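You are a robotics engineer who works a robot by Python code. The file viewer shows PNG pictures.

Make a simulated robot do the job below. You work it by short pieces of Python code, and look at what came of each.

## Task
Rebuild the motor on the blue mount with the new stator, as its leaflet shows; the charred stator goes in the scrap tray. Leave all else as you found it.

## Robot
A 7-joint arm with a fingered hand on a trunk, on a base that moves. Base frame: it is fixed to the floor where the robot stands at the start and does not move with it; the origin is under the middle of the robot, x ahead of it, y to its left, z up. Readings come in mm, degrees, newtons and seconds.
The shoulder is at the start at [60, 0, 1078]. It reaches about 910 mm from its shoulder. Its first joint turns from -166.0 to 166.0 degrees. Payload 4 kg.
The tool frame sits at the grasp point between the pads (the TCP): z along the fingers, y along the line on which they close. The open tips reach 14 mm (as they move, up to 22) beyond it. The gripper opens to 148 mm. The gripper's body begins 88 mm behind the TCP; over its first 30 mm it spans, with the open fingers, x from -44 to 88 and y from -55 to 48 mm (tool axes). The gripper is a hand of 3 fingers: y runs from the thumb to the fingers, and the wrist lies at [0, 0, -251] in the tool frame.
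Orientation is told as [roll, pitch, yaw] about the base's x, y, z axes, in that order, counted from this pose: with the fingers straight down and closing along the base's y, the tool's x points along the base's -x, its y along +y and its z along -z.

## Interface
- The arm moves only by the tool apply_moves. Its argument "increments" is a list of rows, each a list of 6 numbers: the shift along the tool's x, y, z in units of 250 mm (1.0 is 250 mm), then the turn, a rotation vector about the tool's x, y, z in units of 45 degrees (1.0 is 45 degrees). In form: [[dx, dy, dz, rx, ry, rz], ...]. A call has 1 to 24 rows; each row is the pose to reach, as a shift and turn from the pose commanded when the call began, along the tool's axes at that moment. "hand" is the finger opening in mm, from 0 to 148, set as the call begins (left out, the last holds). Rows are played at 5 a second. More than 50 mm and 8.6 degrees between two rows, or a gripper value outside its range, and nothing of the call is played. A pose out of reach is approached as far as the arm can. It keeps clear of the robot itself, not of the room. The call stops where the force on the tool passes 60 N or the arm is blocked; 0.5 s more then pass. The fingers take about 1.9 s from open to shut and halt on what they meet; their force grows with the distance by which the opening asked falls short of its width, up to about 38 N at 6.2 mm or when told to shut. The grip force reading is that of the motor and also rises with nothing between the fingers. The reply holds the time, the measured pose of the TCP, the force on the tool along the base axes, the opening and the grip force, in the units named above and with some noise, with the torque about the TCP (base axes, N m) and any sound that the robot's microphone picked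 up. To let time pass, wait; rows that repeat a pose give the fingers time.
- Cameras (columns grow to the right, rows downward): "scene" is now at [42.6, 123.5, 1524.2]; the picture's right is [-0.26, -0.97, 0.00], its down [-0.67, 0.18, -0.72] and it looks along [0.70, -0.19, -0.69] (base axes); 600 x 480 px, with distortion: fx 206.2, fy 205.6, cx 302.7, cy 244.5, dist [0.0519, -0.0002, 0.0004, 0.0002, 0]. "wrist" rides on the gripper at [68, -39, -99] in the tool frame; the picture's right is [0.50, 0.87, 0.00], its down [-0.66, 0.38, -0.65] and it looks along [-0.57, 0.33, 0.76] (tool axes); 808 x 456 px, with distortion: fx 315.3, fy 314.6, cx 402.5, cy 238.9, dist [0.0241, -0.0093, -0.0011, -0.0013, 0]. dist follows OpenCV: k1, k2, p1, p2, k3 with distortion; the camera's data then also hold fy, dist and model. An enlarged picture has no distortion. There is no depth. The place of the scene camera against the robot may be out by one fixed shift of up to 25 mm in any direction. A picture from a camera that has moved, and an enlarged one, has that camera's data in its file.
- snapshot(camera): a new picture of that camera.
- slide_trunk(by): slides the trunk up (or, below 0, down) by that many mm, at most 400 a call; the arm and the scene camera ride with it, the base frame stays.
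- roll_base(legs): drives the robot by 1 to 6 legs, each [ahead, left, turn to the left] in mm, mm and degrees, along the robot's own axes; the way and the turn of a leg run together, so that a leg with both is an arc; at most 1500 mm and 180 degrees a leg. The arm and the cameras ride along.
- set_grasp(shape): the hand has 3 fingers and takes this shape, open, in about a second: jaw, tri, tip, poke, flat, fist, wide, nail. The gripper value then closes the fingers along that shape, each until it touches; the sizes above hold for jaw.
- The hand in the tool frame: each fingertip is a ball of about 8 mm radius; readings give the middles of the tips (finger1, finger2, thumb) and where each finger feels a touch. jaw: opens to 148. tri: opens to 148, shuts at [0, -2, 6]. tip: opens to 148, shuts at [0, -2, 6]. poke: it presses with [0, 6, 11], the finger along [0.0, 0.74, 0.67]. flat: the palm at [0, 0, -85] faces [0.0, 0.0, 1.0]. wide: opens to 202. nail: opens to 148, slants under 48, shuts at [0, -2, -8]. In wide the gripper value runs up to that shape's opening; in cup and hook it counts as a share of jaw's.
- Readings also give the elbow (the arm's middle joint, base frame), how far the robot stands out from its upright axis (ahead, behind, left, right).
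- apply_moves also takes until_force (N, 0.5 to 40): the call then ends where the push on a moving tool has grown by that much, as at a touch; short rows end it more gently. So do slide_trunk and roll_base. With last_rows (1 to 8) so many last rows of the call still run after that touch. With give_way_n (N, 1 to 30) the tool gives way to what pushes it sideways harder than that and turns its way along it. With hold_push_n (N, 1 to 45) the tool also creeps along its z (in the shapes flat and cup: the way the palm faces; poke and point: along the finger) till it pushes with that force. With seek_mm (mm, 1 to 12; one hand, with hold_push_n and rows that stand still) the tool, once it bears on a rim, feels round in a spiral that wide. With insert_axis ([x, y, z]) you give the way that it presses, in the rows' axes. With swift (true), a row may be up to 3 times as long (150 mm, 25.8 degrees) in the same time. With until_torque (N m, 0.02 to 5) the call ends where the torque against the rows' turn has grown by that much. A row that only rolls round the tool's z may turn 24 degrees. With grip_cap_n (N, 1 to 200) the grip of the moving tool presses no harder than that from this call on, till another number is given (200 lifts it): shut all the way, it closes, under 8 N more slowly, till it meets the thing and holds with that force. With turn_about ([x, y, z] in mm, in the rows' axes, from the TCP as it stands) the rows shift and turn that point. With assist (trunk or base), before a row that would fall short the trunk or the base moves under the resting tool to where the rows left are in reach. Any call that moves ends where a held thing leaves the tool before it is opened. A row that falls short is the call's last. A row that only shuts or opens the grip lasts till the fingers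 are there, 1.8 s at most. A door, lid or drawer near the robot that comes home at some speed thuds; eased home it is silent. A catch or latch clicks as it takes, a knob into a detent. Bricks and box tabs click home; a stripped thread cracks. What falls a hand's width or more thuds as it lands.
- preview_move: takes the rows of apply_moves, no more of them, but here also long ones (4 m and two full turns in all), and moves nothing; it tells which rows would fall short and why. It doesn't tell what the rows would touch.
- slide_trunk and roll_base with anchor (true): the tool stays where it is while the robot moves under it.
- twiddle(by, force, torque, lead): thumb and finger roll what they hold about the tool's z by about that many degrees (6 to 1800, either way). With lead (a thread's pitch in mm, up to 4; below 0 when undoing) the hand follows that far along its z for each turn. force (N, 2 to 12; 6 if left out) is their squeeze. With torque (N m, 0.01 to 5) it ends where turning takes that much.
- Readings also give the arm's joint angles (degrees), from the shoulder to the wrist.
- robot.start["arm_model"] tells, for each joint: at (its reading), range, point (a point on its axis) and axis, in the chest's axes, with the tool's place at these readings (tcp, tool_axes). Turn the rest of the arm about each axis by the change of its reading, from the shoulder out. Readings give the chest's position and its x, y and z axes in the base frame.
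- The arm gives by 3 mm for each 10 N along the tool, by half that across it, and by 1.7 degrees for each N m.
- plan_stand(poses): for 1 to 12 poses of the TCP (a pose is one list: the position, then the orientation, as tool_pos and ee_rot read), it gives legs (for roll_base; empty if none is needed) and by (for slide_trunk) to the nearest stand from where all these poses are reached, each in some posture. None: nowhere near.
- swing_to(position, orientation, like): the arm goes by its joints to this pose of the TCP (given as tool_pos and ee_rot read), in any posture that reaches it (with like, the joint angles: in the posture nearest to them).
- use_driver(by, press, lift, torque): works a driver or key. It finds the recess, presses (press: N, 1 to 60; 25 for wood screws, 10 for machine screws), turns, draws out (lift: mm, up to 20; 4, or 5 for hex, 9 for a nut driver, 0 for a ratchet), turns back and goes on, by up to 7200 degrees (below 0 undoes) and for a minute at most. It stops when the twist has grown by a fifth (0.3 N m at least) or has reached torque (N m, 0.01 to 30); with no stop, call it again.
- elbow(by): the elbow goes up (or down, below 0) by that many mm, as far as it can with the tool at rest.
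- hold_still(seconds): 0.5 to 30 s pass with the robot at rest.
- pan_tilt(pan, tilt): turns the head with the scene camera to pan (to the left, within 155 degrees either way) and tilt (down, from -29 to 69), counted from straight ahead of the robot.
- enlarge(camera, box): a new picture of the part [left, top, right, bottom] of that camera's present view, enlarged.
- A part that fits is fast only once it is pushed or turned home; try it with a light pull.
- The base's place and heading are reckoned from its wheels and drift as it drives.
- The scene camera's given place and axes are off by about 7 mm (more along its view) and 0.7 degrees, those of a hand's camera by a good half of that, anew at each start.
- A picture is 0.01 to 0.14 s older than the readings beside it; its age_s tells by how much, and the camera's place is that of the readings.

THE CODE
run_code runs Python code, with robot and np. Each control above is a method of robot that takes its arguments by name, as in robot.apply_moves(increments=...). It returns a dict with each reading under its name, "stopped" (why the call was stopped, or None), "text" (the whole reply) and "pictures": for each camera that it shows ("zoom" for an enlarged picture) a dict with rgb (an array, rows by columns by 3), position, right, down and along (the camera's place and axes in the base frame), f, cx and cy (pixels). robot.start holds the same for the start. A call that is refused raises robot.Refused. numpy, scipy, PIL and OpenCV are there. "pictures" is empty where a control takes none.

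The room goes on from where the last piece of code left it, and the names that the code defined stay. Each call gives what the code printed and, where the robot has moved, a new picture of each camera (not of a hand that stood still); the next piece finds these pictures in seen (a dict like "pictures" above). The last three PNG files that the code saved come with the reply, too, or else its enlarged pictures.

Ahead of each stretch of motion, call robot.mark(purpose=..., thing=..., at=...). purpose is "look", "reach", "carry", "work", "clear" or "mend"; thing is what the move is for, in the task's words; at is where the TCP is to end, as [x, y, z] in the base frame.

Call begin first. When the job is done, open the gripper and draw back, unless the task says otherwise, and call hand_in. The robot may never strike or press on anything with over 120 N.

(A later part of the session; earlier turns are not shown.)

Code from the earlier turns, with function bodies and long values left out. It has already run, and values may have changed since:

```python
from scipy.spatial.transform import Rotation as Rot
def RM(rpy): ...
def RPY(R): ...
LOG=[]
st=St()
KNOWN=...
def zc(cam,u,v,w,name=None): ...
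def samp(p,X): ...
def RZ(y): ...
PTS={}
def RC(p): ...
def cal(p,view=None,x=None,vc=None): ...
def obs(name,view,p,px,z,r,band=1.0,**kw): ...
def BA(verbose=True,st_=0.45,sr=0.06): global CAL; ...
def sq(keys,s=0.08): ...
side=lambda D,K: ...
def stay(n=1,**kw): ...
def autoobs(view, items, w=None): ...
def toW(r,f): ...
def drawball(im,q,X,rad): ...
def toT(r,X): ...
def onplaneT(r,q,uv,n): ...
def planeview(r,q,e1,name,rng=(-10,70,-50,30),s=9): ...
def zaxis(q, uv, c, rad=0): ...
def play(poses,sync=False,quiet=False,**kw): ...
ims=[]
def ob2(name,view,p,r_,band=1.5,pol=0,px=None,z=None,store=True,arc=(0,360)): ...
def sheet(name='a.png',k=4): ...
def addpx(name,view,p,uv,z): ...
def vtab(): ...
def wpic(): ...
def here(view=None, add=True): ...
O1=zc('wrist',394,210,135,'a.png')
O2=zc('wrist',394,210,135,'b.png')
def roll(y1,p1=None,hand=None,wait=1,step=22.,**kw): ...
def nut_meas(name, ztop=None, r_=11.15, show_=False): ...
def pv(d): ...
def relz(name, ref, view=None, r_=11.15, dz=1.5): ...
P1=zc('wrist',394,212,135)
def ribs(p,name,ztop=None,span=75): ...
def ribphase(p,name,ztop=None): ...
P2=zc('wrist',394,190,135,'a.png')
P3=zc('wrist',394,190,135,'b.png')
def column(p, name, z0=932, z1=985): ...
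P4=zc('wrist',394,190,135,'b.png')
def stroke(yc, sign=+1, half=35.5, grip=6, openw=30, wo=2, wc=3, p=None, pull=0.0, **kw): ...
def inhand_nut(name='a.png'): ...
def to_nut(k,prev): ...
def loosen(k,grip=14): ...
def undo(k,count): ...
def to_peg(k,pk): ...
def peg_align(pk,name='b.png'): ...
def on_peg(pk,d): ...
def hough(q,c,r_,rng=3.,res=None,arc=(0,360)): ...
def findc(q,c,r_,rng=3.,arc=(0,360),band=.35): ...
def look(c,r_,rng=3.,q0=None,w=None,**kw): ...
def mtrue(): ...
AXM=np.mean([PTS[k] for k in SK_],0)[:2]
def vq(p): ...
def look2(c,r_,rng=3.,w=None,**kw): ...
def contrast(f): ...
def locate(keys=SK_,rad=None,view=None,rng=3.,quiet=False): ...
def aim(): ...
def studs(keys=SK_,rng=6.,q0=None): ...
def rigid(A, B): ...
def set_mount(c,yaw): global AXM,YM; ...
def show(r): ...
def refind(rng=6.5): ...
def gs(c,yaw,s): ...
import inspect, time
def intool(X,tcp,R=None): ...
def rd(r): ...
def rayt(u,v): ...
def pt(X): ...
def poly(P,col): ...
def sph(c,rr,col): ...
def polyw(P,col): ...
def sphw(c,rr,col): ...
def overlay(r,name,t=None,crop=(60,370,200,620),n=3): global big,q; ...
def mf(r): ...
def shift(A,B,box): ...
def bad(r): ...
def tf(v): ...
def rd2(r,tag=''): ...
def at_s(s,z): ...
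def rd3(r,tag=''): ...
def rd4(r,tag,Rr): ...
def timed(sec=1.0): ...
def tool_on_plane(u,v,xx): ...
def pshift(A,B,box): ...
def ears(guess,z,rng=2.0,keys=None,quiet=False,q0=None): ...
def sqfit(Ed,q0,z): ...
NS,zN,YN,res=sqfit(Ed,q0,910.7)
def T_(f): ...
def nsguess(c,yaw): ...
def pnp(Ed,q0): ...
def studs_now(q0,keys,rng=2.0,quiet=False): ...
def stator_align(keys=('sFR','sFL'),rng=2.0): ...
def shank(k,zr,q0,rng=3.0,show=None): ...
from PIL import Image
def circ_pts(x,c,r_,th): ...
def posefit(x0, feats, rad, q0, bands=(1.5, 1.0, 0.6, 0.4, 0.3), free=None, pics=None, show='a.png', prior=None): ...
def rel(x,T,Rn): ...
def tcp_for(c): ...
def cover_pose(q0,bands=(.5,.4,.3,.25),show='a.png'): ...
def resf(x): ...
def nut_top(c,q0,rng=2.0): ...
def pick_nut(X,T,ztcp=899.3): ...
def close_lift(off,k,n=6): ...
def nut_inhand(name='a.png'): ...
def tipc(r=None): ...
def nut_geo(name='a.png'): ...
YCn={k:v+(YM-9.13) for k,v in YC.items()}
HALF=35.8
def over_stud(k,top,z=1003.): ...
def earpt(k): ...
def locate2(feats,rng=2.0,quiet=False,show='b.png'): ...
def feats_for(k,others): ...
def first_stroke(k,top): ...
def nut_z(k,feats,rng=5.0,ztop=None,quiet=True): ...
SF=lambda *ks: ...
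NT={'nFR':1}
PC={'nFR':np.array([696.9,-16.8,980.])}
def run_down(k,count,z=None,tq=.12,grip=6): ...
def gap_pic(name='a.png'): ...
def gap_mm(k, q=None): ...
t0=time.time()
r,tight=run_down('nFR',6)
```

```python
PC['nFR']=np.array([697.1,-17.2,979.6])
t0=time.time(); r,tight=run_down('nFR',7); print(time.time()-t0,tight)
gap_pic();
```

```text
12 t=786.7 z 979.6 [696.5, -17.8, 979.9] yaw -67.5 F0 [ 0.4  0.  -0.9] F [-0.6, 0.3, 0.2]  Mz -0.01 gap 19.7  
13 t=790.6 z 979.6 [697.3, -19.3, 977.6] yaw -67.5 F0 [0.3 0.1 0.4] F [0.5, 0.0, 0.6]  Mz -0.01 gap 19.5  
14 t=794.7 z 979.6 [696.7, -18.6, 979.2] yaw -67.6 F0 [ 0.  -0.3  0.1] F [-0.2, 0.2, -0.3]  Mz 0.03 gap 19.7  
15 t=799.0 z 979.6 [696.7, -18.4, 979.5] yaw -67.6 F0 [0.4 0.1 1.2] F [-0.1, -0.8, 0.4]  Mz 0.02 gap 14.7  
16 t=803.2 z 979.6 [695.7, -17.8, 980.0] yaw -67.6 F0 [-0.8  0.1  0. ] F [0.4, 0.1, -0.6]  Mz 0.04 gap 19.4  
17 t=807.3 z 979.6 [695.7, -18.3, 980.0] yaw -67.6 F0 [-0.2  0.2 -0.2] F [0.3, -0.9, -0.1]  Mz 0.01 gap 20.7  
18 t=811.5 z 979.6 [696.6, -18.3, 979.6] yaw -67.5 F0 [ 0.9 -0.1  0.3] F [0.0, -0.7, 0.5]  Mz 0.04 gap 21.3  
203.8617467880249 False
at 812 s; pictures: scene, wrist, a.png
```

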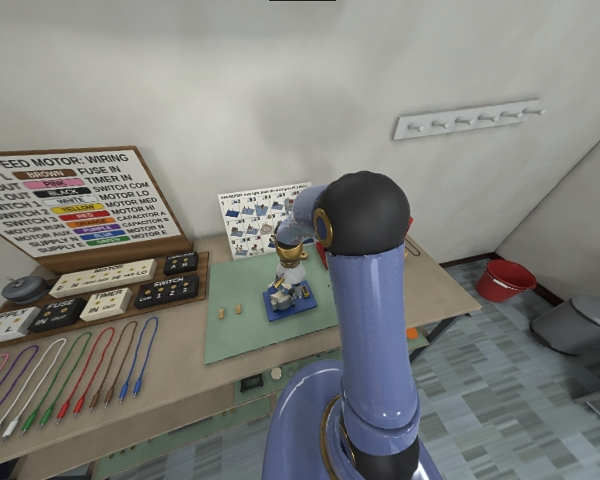

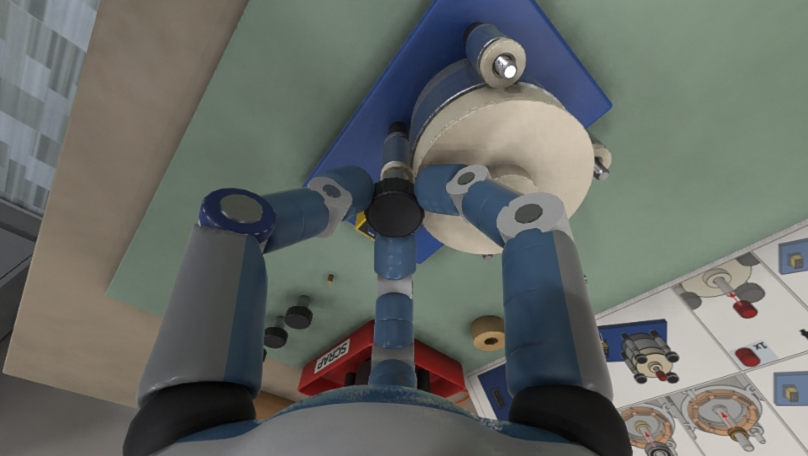

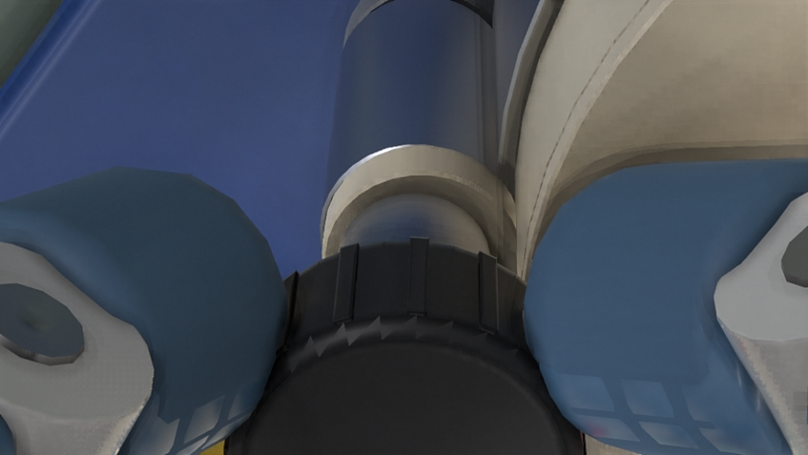

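```python
PC['nFR']=np.array([697.1,-17.0,979.3])
t0=time.time(); r,tight=run_down('nFR',2,grip=10,tq=.15); print(time.time()-t0,tight); rd(r)
gap_pic();
```

```text
19 t=815.6 z 979.3 [696.3, -18.1, 977.6] yaw -67.5 F0 [0.2 0.4 0.4] F [-0.3, -0.3, -0.3]  Mz 0.0 gap 21.3  
20 t=819.8 z 979.3 [696.1, -18.2, 977.6] yaw -67.7 F0 [ 0.7 -0.4  0.4] F [-0.5, -0.1, 1.0]  Mz 0.01 gap 16.0  
72.1808135509491 False
819.8 [696.1 -18.2 977.6] [  0.1  -0.1 -67.7] F [-0.5, -0.1, 1.0] M [0.01, -0.03, 0.01] gap 16.0 gf 10.1 [[14.7, 6.3, 4.8], [-12.8, 8.4, 6.1], [0.3, -14.4, 5.3]] ['touch: [[12.2, 6.2, 5.0], [-11.2, 5.6, 7.1], [-0.1, -12.9, 5.3]]'] None
at 820 s; pictures: scene, wrist, a.png
```

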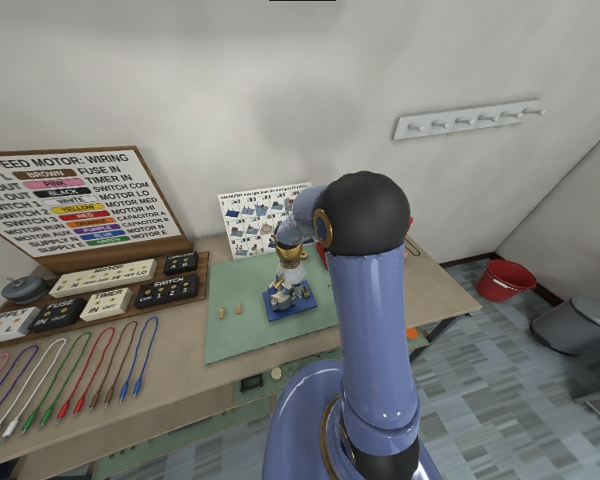

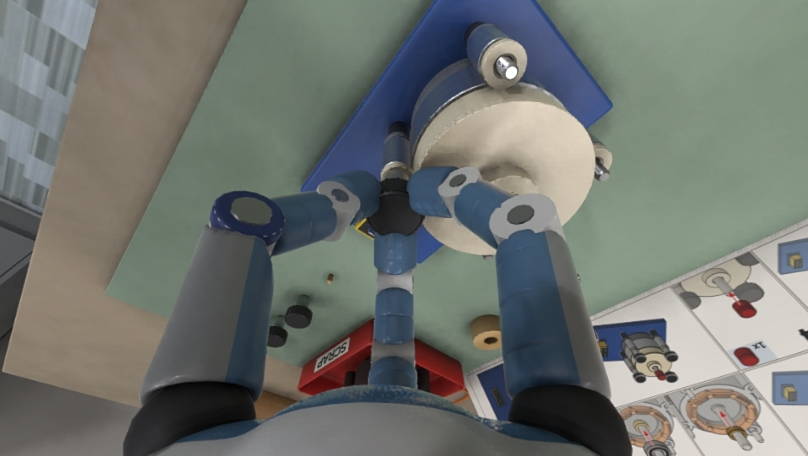

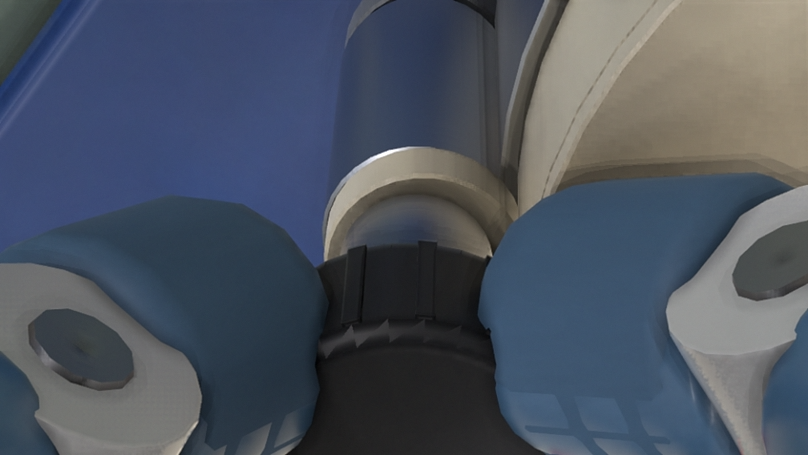

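```python
for i,L_ in enumerate(LOG):
    if L_.get('finger_gap') is not None and L_['finger_gap']<30 and L_['gripper_force']>7.5 and L_['clock']<800: print(i,L_['clock'],L_['tool_pos'],L_['ee_rot'][2],L_['moment'],L_['contact_force'],L_['gripper_force'],L_['finger_gap'],(L_['stopped'] or '')[:60])
Image.fromarray(np.vstack([np.hstack([O1['rgb'],O2['rgb']]),np.hstack([P1['rgb'],P2['rgb']]),np.hstack([P3['rgb'],P4['rgb']])])).save('b.png')
print([ (np.round(p_['position'],1)) for p_ in (O1,O2,P1,P2,P3,P4)])
```

```text
6 13.1 [696.0, 0.3, 995.5] 39.0 [-0.02, 0.02, -0.01] [-0.2, -0.3, -2.5] 16.9 10.9 
19 41.9 [667.8, -38.9, 980.1] 1.9 [0.0, -0.04, 0.03] [0.8, -3.6, 1.6] 8.1 11.0 
69 151.1 [735.5, -27.9, 979.4] -35.8 [0.02, 0.05, -0.04] [-2.2, -0.1, 0.8] 14.0 18.1 
118 259.4 [724.6, 39.6, 980.2] 54.2 [0.01, -0.06, -0.04] [0.6, -1.2, 0.5] 9.9 22.2 
167 368.0 [657.3, 28.1, 978.5] 24.2 [-0.06, 0.03, -0.02] [-2.0, -5.7, 8.7] 10.0 17.9 
233 503.4 [698.5, -0.2, 993.1] 9.3 [0.06, 0.35, 0.06] [1.3, -0.9, 2.1] 14.0 7.0 
234 504.4 [699.4, -3.1, 993.5] 9.3 [0.16, 0.09, 0.02] [2.0, -7.8, 3.2] 14.2 0.5 stopped in row 2: the held thing left the tool; the commande
242 515.9 [694.8, -7.4, 993.5] 9.2 [0.49, -0.29, -0.01] [-4.1, -10.5, 1.9] 24.9 1.6 stopped in row 2: the held thing left the tool; the commande
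[array([ 595.3,   -6.2, 1077.6]), array([ 589.4,  -53.9, 1077.5]), array([ 598.1,  -76.5, 1077.7]), array([ 602.8,    9.2, 1077.1]), array([ 595.2,  -68.4, 1077.9]), array([ 597.9,  -75.7, 1078.3])]
at 820 s; pictures: b.png
```

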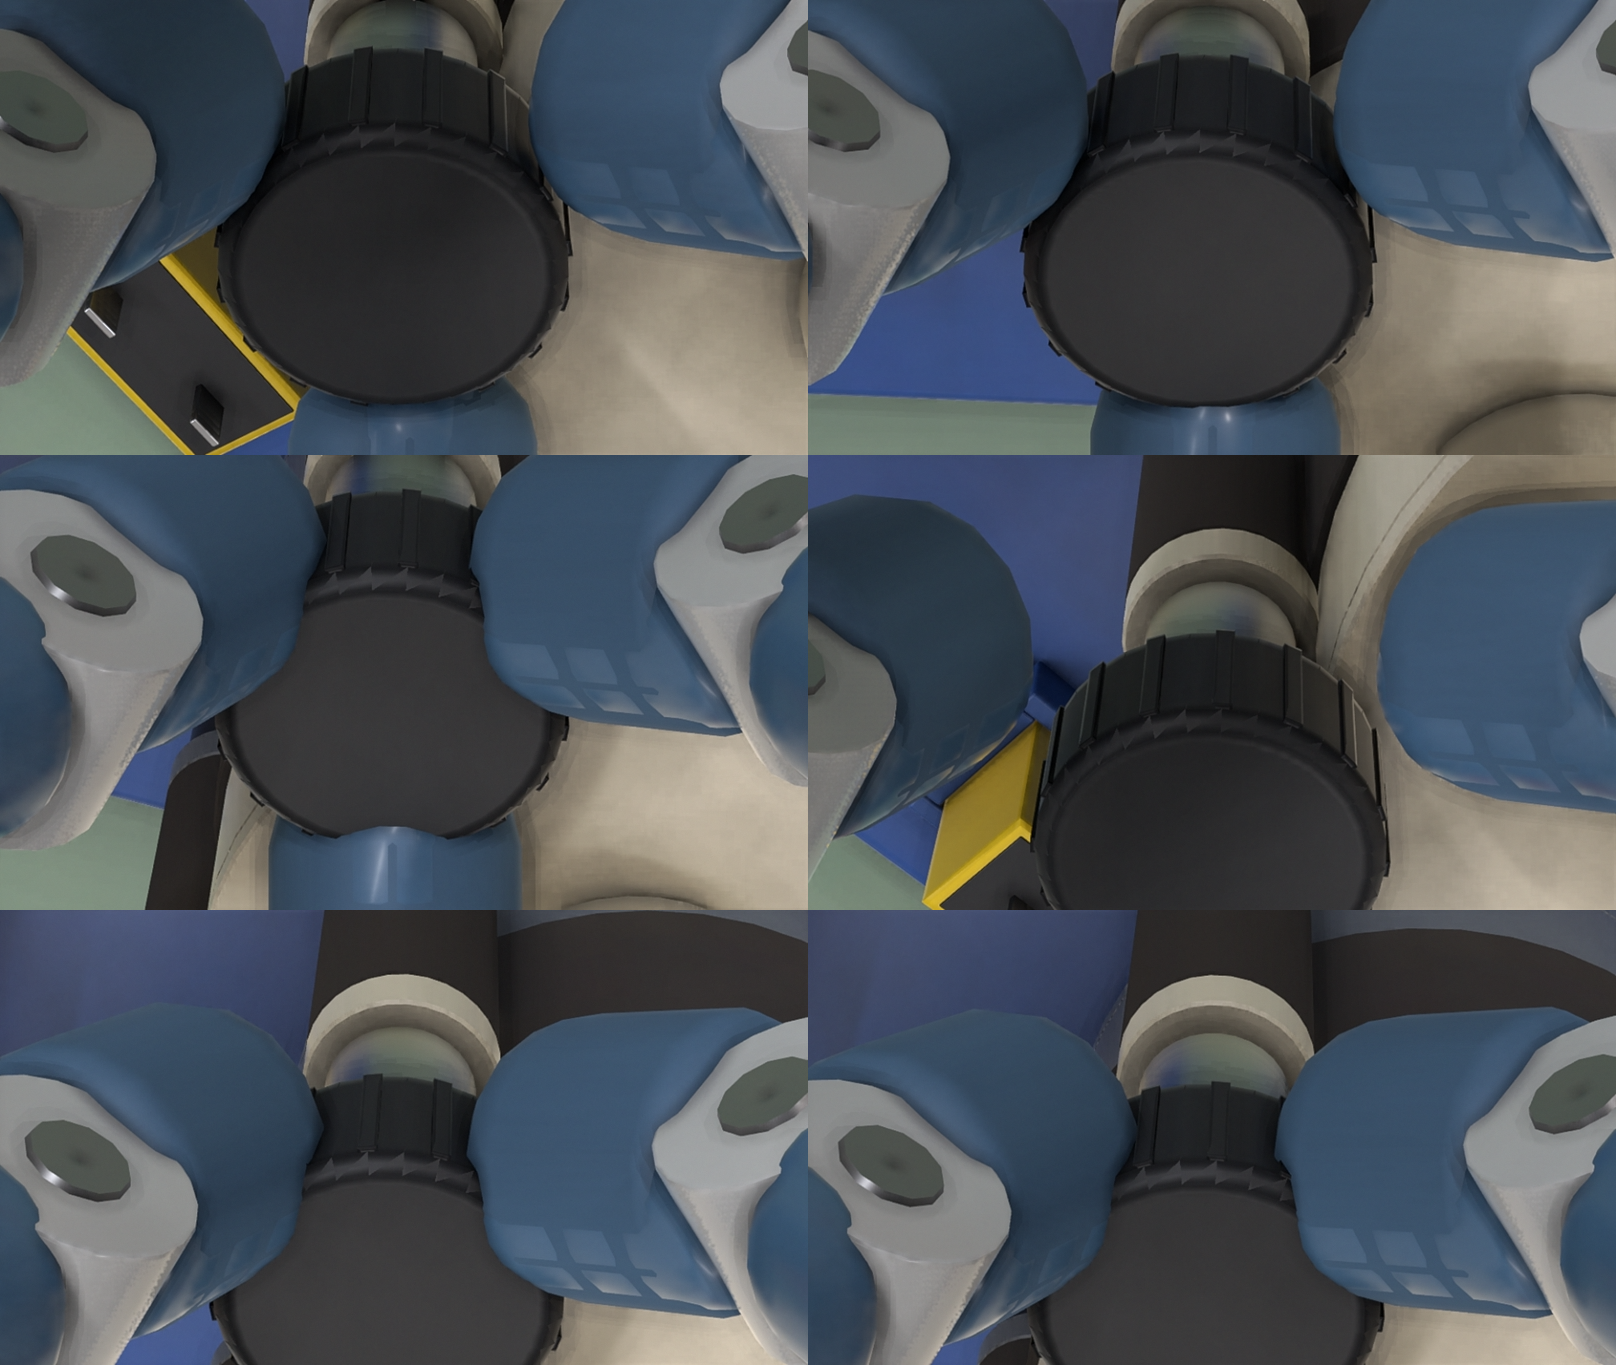

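```python
k='nFR'
zt,T=nut_z('nFR',SF('sFL','sBL'),quiet=False,ztop=976.5)
def back(k,ya,p,openw=30):
    y0=RPY(st.R)[2]; d=(ya-y0+180)%360-180; n=int(np.ceil(abs(d)/23.9))
    return play([(st.p,st.R),(p,st.R)]+[(p,RZ(y0+d*i/n)) for i in range(1,n+1)],hand=openw,quiet=True)
r=T_(lambda: back(k,YCn[k]+30,PC[k]))
zt,T=nut_z('nFR',[('shaft',np.r_[AXM,1001.3],3.3,.4),('sBR',PTS['sBR'],1.96,.12)],quiet=False,ztop=976.5)
pa=gap_pic()
```

```text
  sFL [ 0.78 -0.48] r 1.96 120 ct 274 True
  sBL [ 0.51 -0.9 ] r 1.95 118 ct 82 True
 shift [-0.97  0.47  0.56  0.01 -0.    0.07] cost 4.9 T [695.13 -17.62 978.87] cmd [697.1 -17.  979.3] read [696.1, -18.2, 977.6]
 nut top z 976.27 miss [-0.06 -0.07] by radius [694.78 -16.54 977.29] 74
31s 822.1 [696.4 -17.6 978. ] [ 0.2 -0.1 -1.5] F [0.3, -0.6, 0.3] M [0.01, -0.01, -0.01] gap 29.2 gf 0.0 [[19.6, 10.8, 6.6], [-19.2, 11.8, 6.5], [-0.3, -23.1, 6.3]] [] None
  shaft [ 1.72 -0.36] r 3.34 114 ct 14 True
  sBR [ 1.   -0.13] r 1.96 117 ct 52 True
 shift [-0.87  0.24 -0.21 -0.01 -0.02  0.01] cost 4.1 T [696.66 -16.96 978.99] cmd [697.1 -17.  979.3] read [696.4, -17.6, 978.0]
 nut top z 976.79 miss [ 0.19 -0.4 ] by radius [695.89 -17.12 976.44] 119
at 822 s; pictures: scene, wrist, a.png
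```

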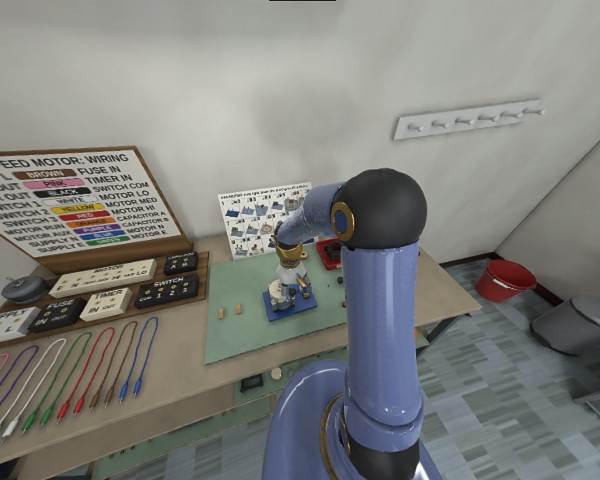

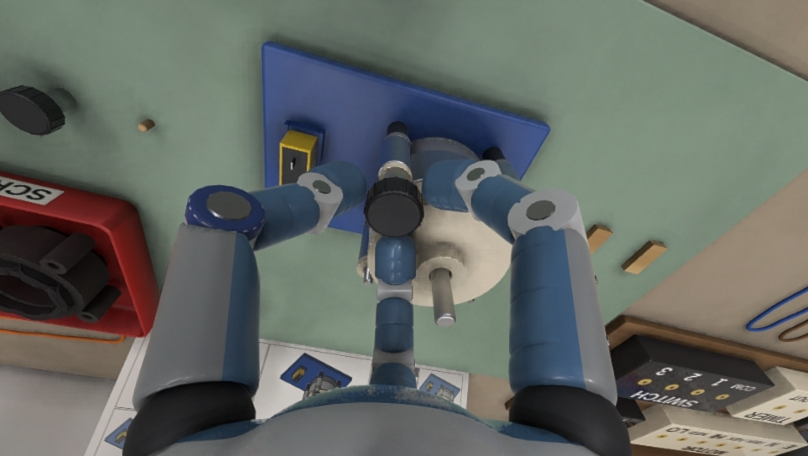

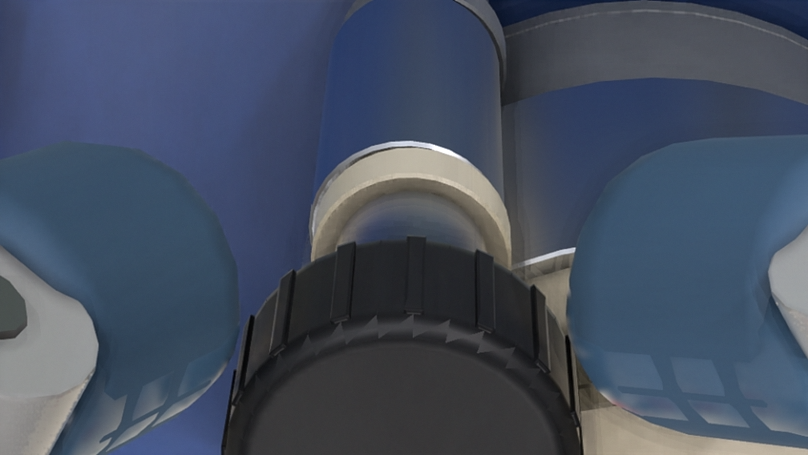

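```python
def phase(k): 
    p=zc('wrist',394,200,135); return ribphase(p,k),p
def turn(k,y1,grip,tq,step=15.,wait=3,hold=0):
    y0=RPY(st.R)[2]; n=int(np.ceil(abs(y1-y0)/step)); p=st.p.copy()
    ps=[(p,st.R)]*wait+[(p,RZ(y0+(y1-y0)*i/n)) for i in range(1,n+1)]+[(p,RZ(y1))]*hold
    kw=dict(until_torque=tq) if tq else {}
    return play(ps,hand=0,grip_cap_n=grip,quiet=True,**kw)
ph0,pa=phase(k)
r=T_(lambda: turn(k,YCn[k]-30,8,.15)); NT[k]+=1
ph1,pb=phase(k); print('phase',ph0,ph1,'turned cw (mod 24)',(ph0-ph1)%24, r.get('heard'))
Image.fromarray(np.vstack([pa['rgb'],pb['rgb']])).save('a.png')
```

```text
24s 824.1 [697.8 -17.4 978.7] [  0.2   0.1 -62. ] F [0.7, -0.7, -0.1] M [-0.01, 0.02, 0.0] gap 14.4 gf 6.9 [[12.9, 6.8, 4.7], [-11.4, 6.5, 6.5], [-0.1, -15.9, 6.4]] ['touch: [[11.4, 6.1, 5.6], [-9.5, 6.3, 6.6], [0.2, -14.0, 6.1]]'] None
phase 12.8 3.2 turned cw (mod 24) 9.600000000000001 None
at 824 s; pictures: scene, wrist, a.png
```

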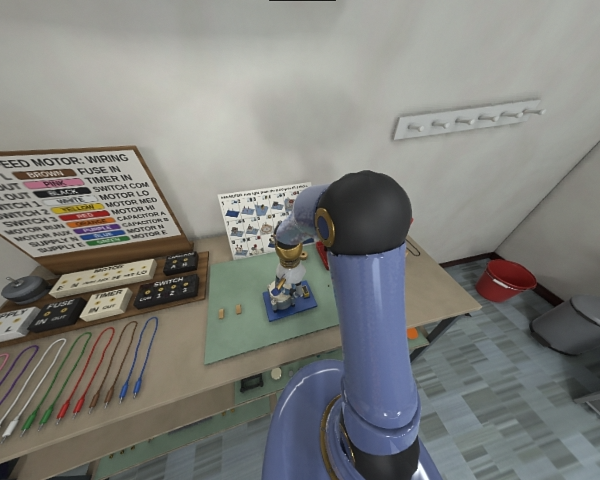

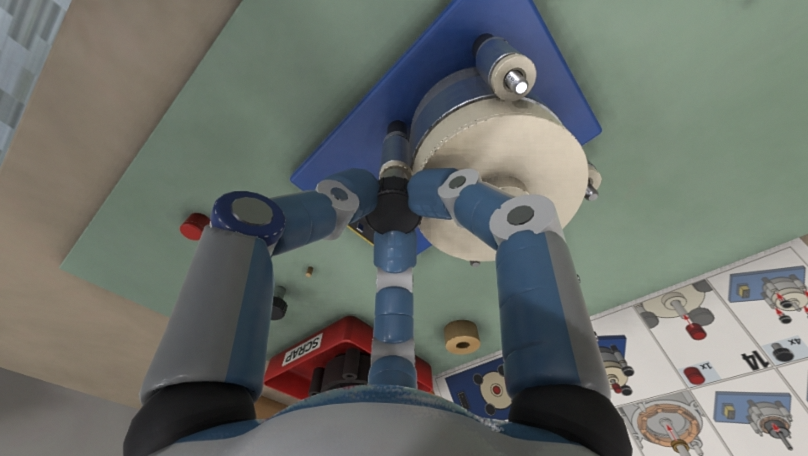

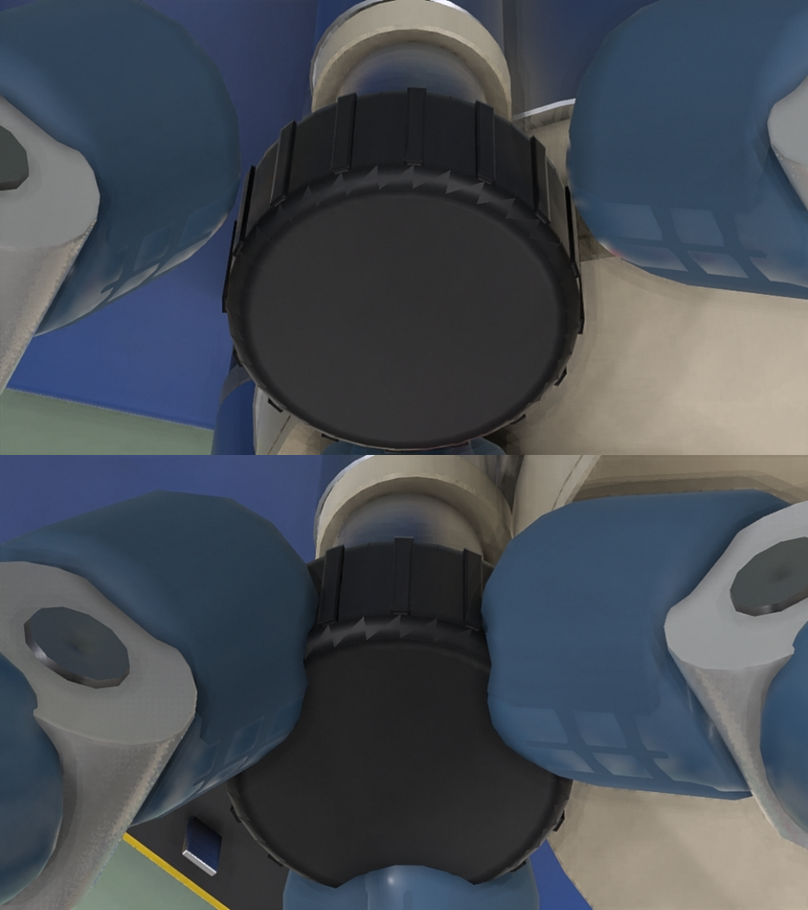

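```python
def watched(k,p,half=30,grip=6,tq=.12,step=15.,name='a.png'):
    r=back(k,YCn[k]+half,np.array(p,float)); ph0,pa=phase(k); y0=r['ee_rot'][2]
    r=T_(lambda: turn(k,YCn[k]-half,grip,tq,step)); NT[k]+=1
    ph1,pb=phase(k); dy=y0-r['ee_rot'][2]
    print(NT[k],'phase',ph0,ph1,'hand turned %.1f (%.1f mod 24), nut %.1f mod 24'%(dy,dy%24,(ph0-ph1)%24), r.get('heard'))
    Image.fromarray(np.vstack([pa['rgb'],pb['rgb']])).save(name); return r
r=watched(k,[696.6,-17.0,980.5])
```

```text
10s 828.4 [697.  -18.4 980.9] [  0.    0.  -61.8] F [-0.7, -1.2, -0.7] M [0.0, 0.01, 0.08] gap 22.7 gf 5.8 [[16.3, 8.8, 5.6], [-16.8, 10.0, 4.2], [0.9, -19.2, 6.3]] ['touch: [[11.2, 6.2, 5.5], [-11.4, 6.8, 5.3], [0.4, -13.2, 6.2]]'] None
22 phase 23.8 14.8 hand turned 60.1 (12.1 mod 24), nut 9.0 mod 24 None
at 828 s; pictures: scene, wrist, a.png
```

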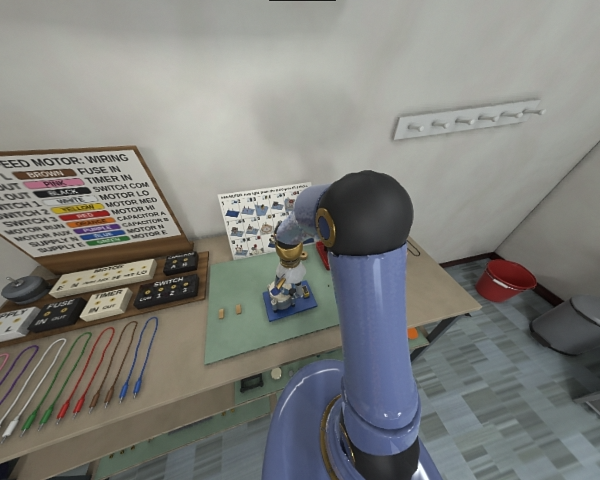

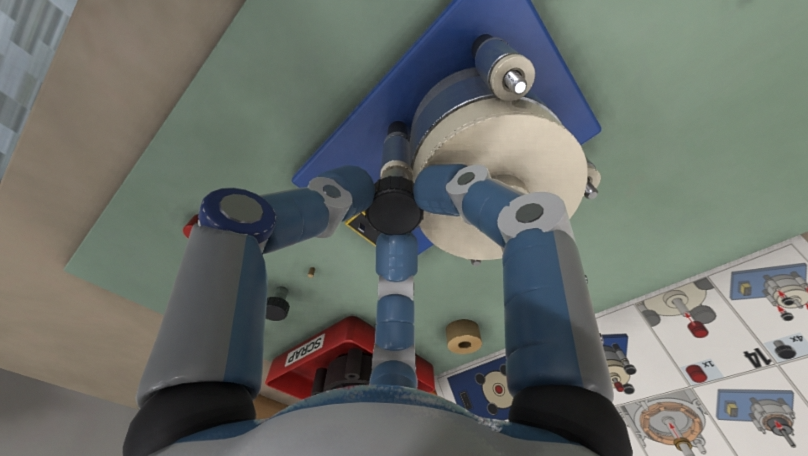

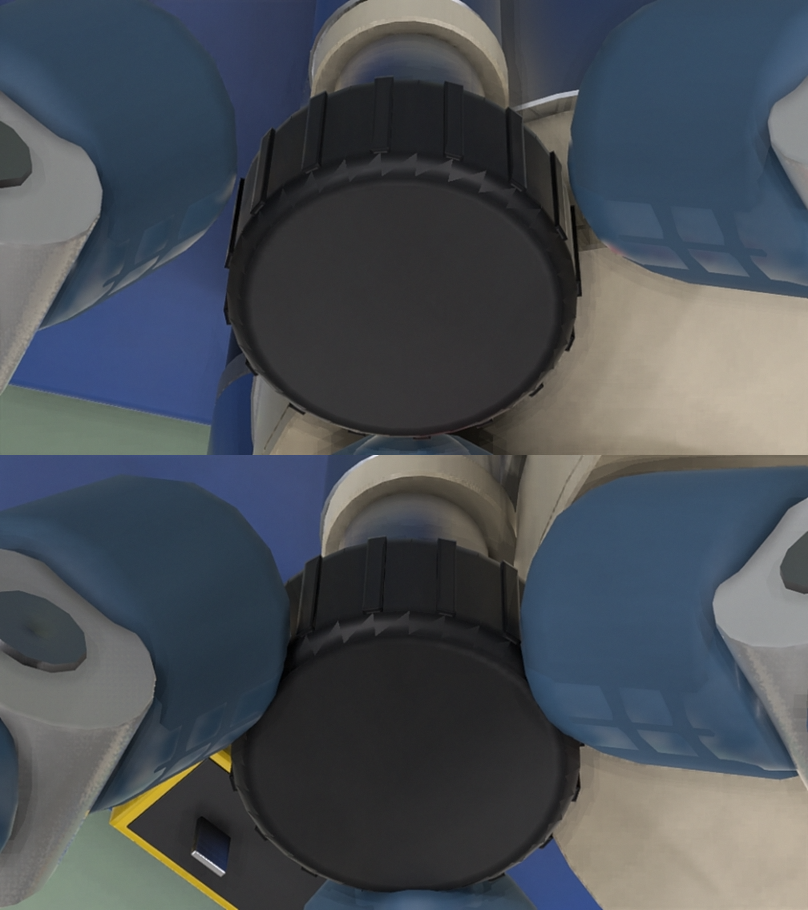

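```python
r=watched(k,[696.6,-17.0,980.5],grip=12,tq=.25,step=6.)
```

```text
20s 834.1 [696.5 -17.7 980.3] [ -0.1   0.1 -61.3] F [0.5, -0.3, -0.3] M [0.01, 0.02, 0.12] gap 22.0 gf 11.7 [[15.7, 8.2, 5.9], [-15.3, 10.5, 5.0], [0.3, -18.5, 6.1]] ['touch: [[11.6, 6.3, 6.0], [-10.5, 7.4, 5.2], [0.2, -13.0, 5.9]]'] None
23 phase 10.2 6.4 hand turned 59.6 (11.6 mod 24), nut 3.8 mod 24 None
at 834 s; pictures: scene, wrist, a.png
```

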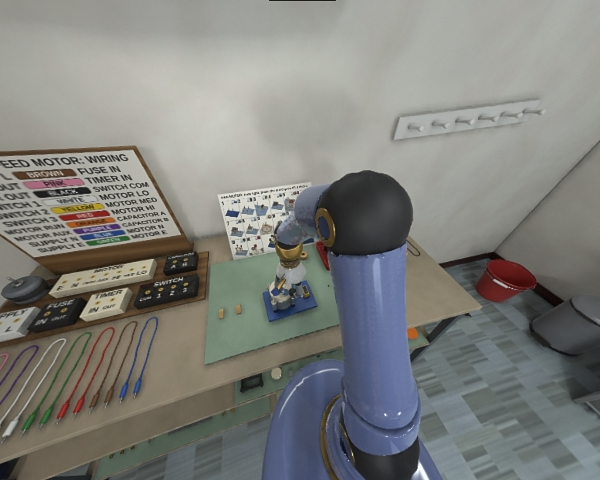

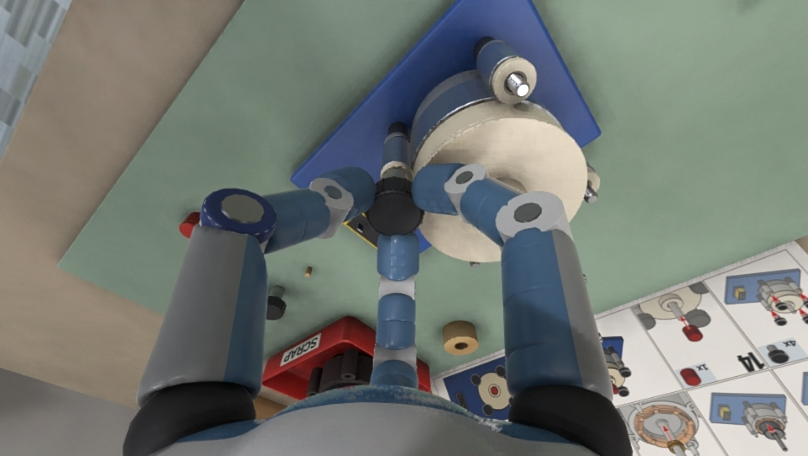

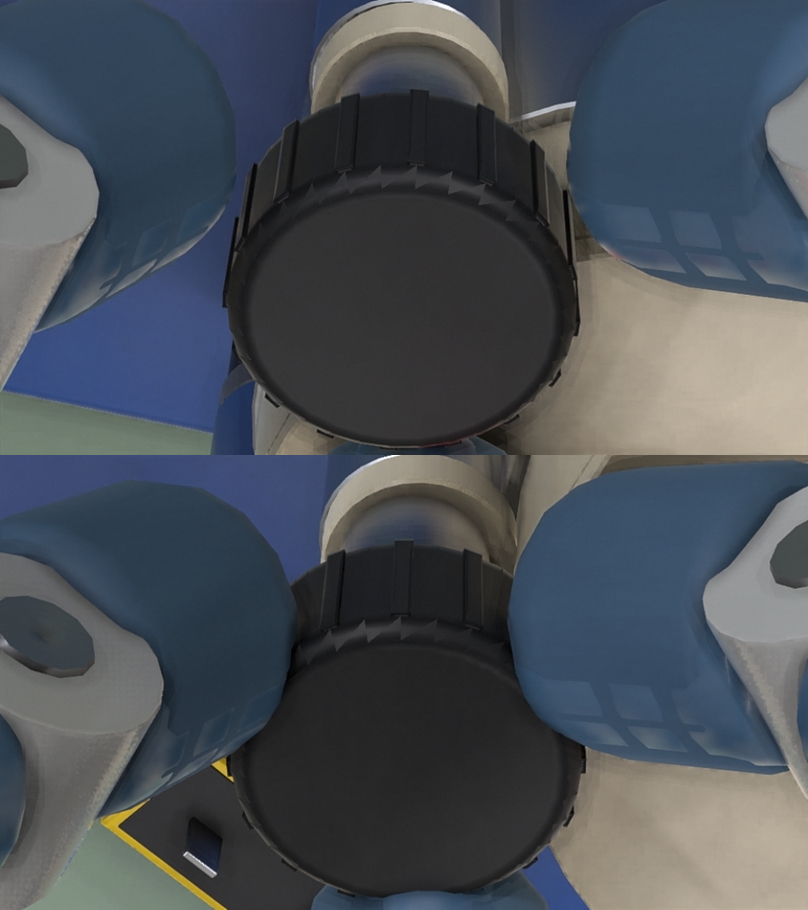

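```python
def rib_rel(k):
    # rib angle against the line of sight, in degrees (mod 24): constant while the nut follows the hand
    p=zc('wrist',394,200,135); q=cal(p); th,I=ribs(p,k,None,span=20); a0=(th[0]+th[-1])/2
    ph=ribphase(p,k); return ((ph-a0+12)%24)-12,p
r=back(k,YCn[k]+30,np.array([696.6,-17.0,980.5])); a0_,pa=rib_rel(k); print('open',a0_)
P_=[pa['rgb']]
for i,y1 in enumerate((YCn[k]+14,YCn[k]-2)):
    r=T_(lambda: turn(k,y1,20,.3,step=5.4,wait=3 if i==0 else 0)); a1,pb=rib_rel(k); print('rib',a1,r.get('heard')); P_.append(pb['rgb'])
    if r['stopped'] or r['moment'][2]>.25: break
NT[k]+=1
Image.fromarray(np.vstack(P_)).save('a.png')
```

```text
open -5.457692738834254
12s 838.4 [696.3 -17.1 980.3] [ -0.1   0.  -17.6] F [1.7, -0.5, -0.3] M [-0.03, 0.03, 0.16] gap 22.4 gf 19.0 [[17.0, 5.8, 6.0], [-14.0, 11.0, 5.1], [-0.2, -18.1, 5.4]] ['touch: [[11.9, 4.0, 5.5], [-10.5, 7.6, 5.0], [-0.8, -12.6, 5.3]]'] None
rib 9.09722945604969 None
7s 839.3 [696.3 -17.1 980.3] [ -0.1   0.2 -33.7] F [3.1, 1.6, -0.2] M [-0.01, -0.03, 0.21] gap 22.0 gf 20.0 [[15.8, 7.5, 6.5], [-14.0, 11.0, 5.1], [-0.2, -18.1, 5.4]] ['touch: [[11.1, 5.2, 5.9], [-10.9, 8.3, 4.8], [-1.7, -12.6, 5.7]]'] None
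rib 0.08670736341147744 None
at 839 s; pictures: scene, wrist, a.png
```

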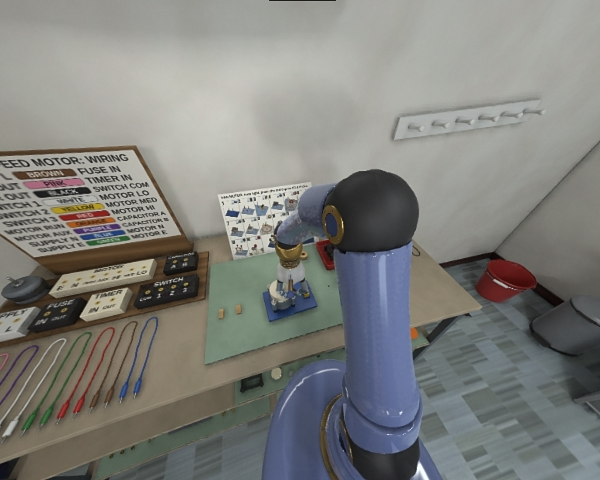

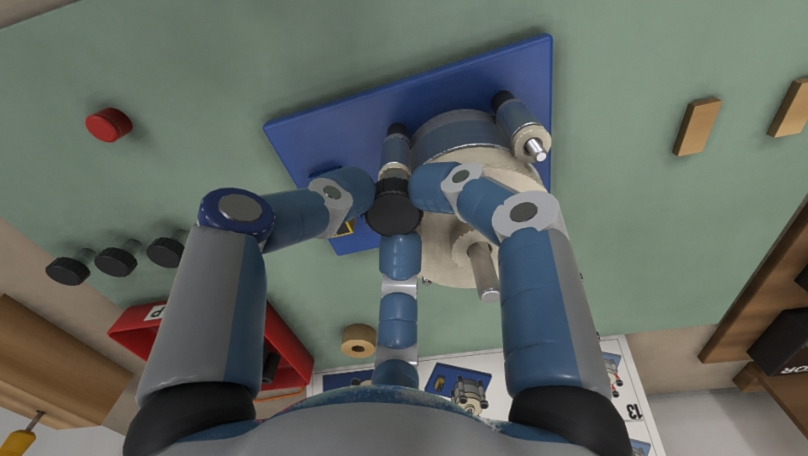

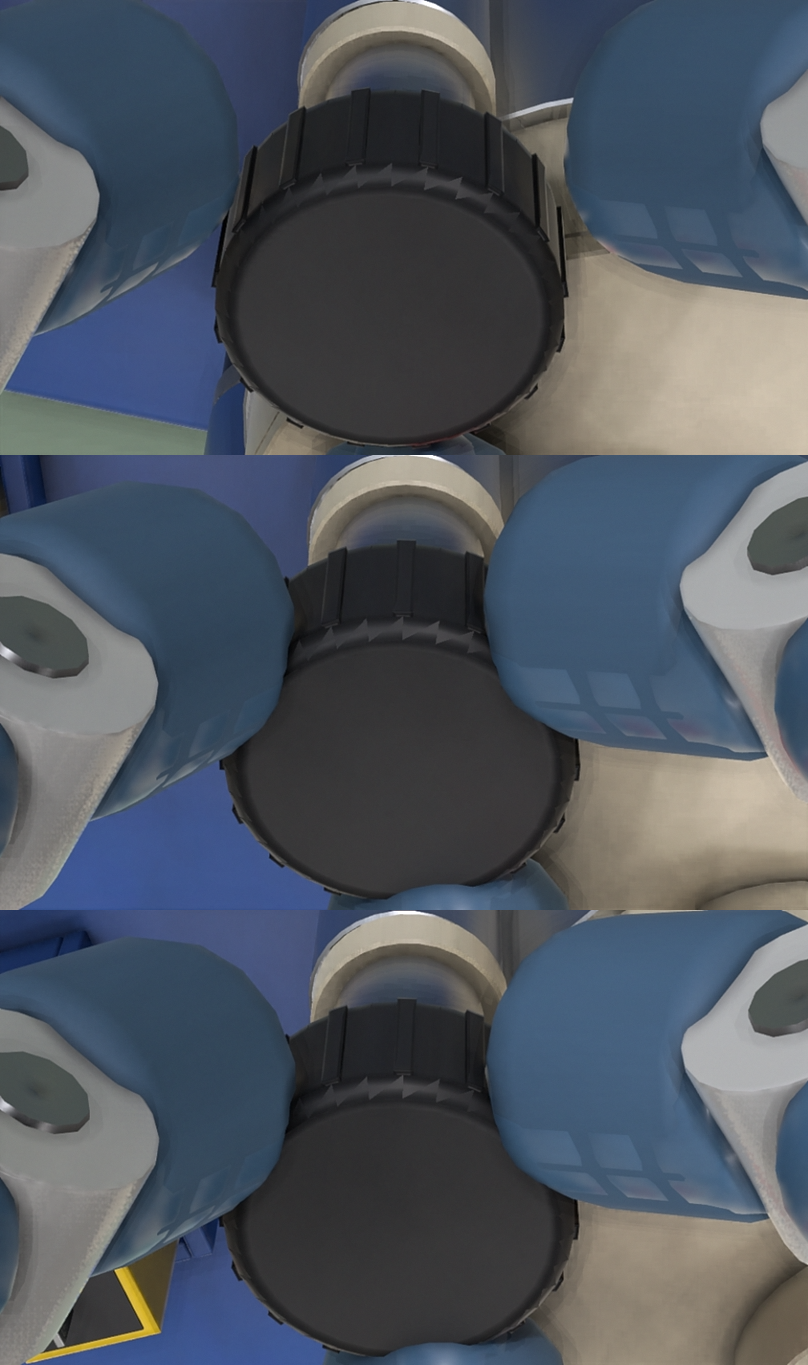

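```python
for i in list(range(13,30))+list(range(67,74))+list(range(116,123))+list(range(165,172)):
    L_=LOG[i]; print(i,L_['clock'],L_['tool_pos'],L_['ee_rot'][2],'Mz',L_['moment'][2],L_['contact_force'],L_['gripper_force'],L_['finger_gap'],(L_['stopped'] or '')[:70],[ (a,b) for a,b in L_.items() if a not in KNOWN and a not in('cmd','text')][:0])
print(NS)
for i in range(14,21): print(i,[l for l in LOG[i]['text'].split('\n') if not l.startswith(('clock','tool_pos','ee_rot','contact_f','moment','finger','gripper','shape','touch','joint','elbow','trunk','robot','stands','chest','head'))])
```

```text
13 26.5 [665.8, -225.0, 883.8] -5.9 Mz -0.01 [-0.3, 0.5, -0.4] 0.0 35.9  []
14 29.2 [668.8, -38.8, 1005.5] -53.1 Mz -0.02 [0.1, -0.5, 0.4] 0.1 39.7  []
15 31.0 [667.3, -36.6, 979.1] -53.1 Mz -0.05 [0.8, 0.4, -0.2] 0.1 34.9  []
16 31.7 [667.7, -36.8, 979.3] -53.2 Mz 0.0 [0.8, 0.5, 0.4] 0.1 16.8  []
17 37.6 [666.1, -38.0, 980.5] -18.2 Mz 0.0 [-0.3, -0.4, 0.6] 0.1 23.1  []
18 40.0 [668.5, -36.8, 979.4] -72.6 Mz -0.02 [0.6, 1.2, 5.1] 0.1 31.6  []
19 41.9 [667.8, -38.9, 980.1] 1.9 Mz 0.03 [0.8, -3.6, 1.6] 8.1 11.0  []
20 43.6 [669.0, -38.4, 979.2] 1.6 Mz 0.02 [-0.1, -0.7, -0.1] 0.1 31.7  []
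21 44.9 [669.4, -38.7, 979.1] -71.0 Mz 0.01 [-0.9, 1.6, 0.5] 0.0 31.8  []
22 46.7 [668.1, -39.1, 979.9] -0.7 Mz -0.02 [0.2, -3.0, -0.6] 4.1 13.9  []
23 48.8 [667.6, -37.7, 979.2] -66.0 Mz -0.01 [-0.4, -0.2, 0.5] 0.0 29.6  []
24 50.4 [667.6, -39.3, 980.1] -5.8 Mz -0.02 [-1.1, -3.0, 1.9] 4.1 14.0  []
25 52.7 [669.4, -36.3, 978.8] -70.8 Mz 0.0 [0.0, -0.9, 0.3] 0.1 31.2  []
26 54.6 [667.8, -38.4, 978.5] -0.6 Mz -0.04 [-2.0, -3.9, 0.2] 5.9 22.5  []
27 56.7 [667.8, -38.0, 978.3] -70.8 Mz -0.01 [-0.5, -0.1, 0.4] 0.0 29.1  []
28 58.6 [669.6, -37.2, 978.5] -0.5 Mz -0.04 [-0.4, -2.7, -0.8] 5.7 20.7  []
29 60.9 [669.6, -36.8, 979.0] -71.2 Mz 0.01 [-0.3, 0.6, 0.0] 0.1 30.6  []
67 147.0 [735.1, -27.9, 1000.6] -95.8 Mz 0.01 [-0.1, -0.6, 0.3] 0.0 35.2  []
68 148.7 [736.0, -27.3, 979.3] -95.8 Mz 0.01 [0.9, -0.1, 0.2] 0.1 35.2  []
69 151.1 [735.5, -27.9, 979.4] -35.8 Mz -0.04 [-2.2, -0.1, 0.8] 14.0 18.1  []
70 153.4 [735.3, -25.8, 978.7] -100.0 Mz -0.01 [0.3, 0.5, 0.5] 0.1 30.5  []
71 155.7 [735.2, -26.3, 978.8] -31.7 Mz -0.04 [-0.5, -0.7, 1.1] 4.4 17.1  []
72 158.0 [735.2, -25.3, 978.9] -100.0 Mz 0.01 [-0.2, 0.1, -0.2] 0.1 31.1  []
73 160.2 [734.3, -27.2, 979.2] -31.4 Mz -0.03 [-0.3, -2.6, 0.5] 6.5 13.8  []
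116 255.2 [724.2, 40.0, 999.5] -5.8 Mz -0.03 [0.8, 0.2, 0.0] 0.0 35.5  []
117 256.7 [724.9, 40.2, 978.5] -5.8 Mz 0.03 [0.1, -1.0, 1.2] 0.0 35.5  []
118 259.4 [724.6, 39.6, 980.2] 54.2 Mz -0.04 [0.6, -1.2, 0.5] 9.9 22.2  []
119 261.5 [724.9, 40.1, 980.4] -10.0 Mz 0.0 [0.9, 0.0, 0.0] 0.1 28.2  []
120 263.8 [726.1, 39.4, 978.5] 58.2 Mz -0.03 [1.7, -0.7, 0.0] 5.8 18.4  []
121 266.1 [724.7, 39.2, 981.1] -10.2 Mz -0.02 [-0.2, 0.6, -0.4] 0.1 32.1  []
122 268.4 [724.3, 38.3, 980.9] 58.5 Mz -0.05 [2.0, -1.6, 0.3] 6.0 23.2  []
165 363.2 [657.0, 28.4, 981.9] 24.6 Mz -0.04 [-0.1, -1.3, 10.7] 4.8 20.6  []
166 366.1 [658.8, 28.5, 978.9] -36.0 Mz -0.02 [1.2, 0.1, 3.3] 0.1 30.1  []
167 368.0 [657.3, 28.1, 978.5] 24.2 Mz -0.02 [-2.0, -5.7, 8.7] 10.0 17.9  []
168 370.5 [657.2, 30.1, 979.2] -35.8 Mz 0.01 [-0.2, -0.3, 1.2] 0.1 29.5  []
169 372.4 [658.2, 28.4, 979.1] 24.5 Mz 0.0 [0.6, -1.0, 0.4] 6.0 18.0  []
170 374.7 [658.3, 28.9, 979.3] -36.2 Mz 0.02 [-0.1, 0.9, 0.2] 0.0 31.1  []
171 376.5 [658.2, 28.5, 979.1] 24.1 Mz -0.03 [0.3, -0.1, -0.5] 5.9 17.4  []
[893.84 124.55]
14 []
15 []
16 []
17 ['mean force: [-0.19, -0.15, 1.06]', 'strokes: 1']
18 []
19 []
20 []
at 839 s; pictures: none, as the robot has not moved
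```

```python
P_=[pb['rgb']]
for i,y1 in enumerate((YCn[k]-16,YCn[k]-30)):
    r=T_(lambda: turn(k,y1,20,.15,step=4.7,wait=0)); pb=zc('wrist',394,200,135); print(r.get('heard')); P_.append(pb['rgb'])
    if r['stopped'] or r['moment'][2]>.27: break
Image.fromarray(np.vstack(P_)).save('a.png')
```

```text
4s 840.3 [696.4 -17.  980.3] [  0.2  -0.2 -47.5] F [0.5, 2.4, -0.1] M [0.04, 0.04, 0.25] gap 22.0 gf 20.1 [[15.8, 7.1, 5.6], [-15.5, 11.5, 4.5], [-0.2, -18.1, 5.4]] ['touch: [[11.1, 4.7, 5.9], [-10.7, 7.0, 4.3], [-1.4, -13.0, 4.6]]'] None
None
4s 841.3 [696.5 -16.9 980.3] [  0.2   0.  -61.4] F [3.1, 2.2, -0.2] M [0.03, 0.01, 0.27] gap 22.0 gf 20.3 [[15.8, 7.1, 5.6], [-15.2, 9.6, 4.5], [-0.2, -18.1, 5.4]] ['touch: [[11.4, 4.8, 5.8], [-11.2, 7.6, 4.7], [-0.9, -12.5, 4.5]]'] None
None
at 841 s; pictures: scene, wrist, a.png
```

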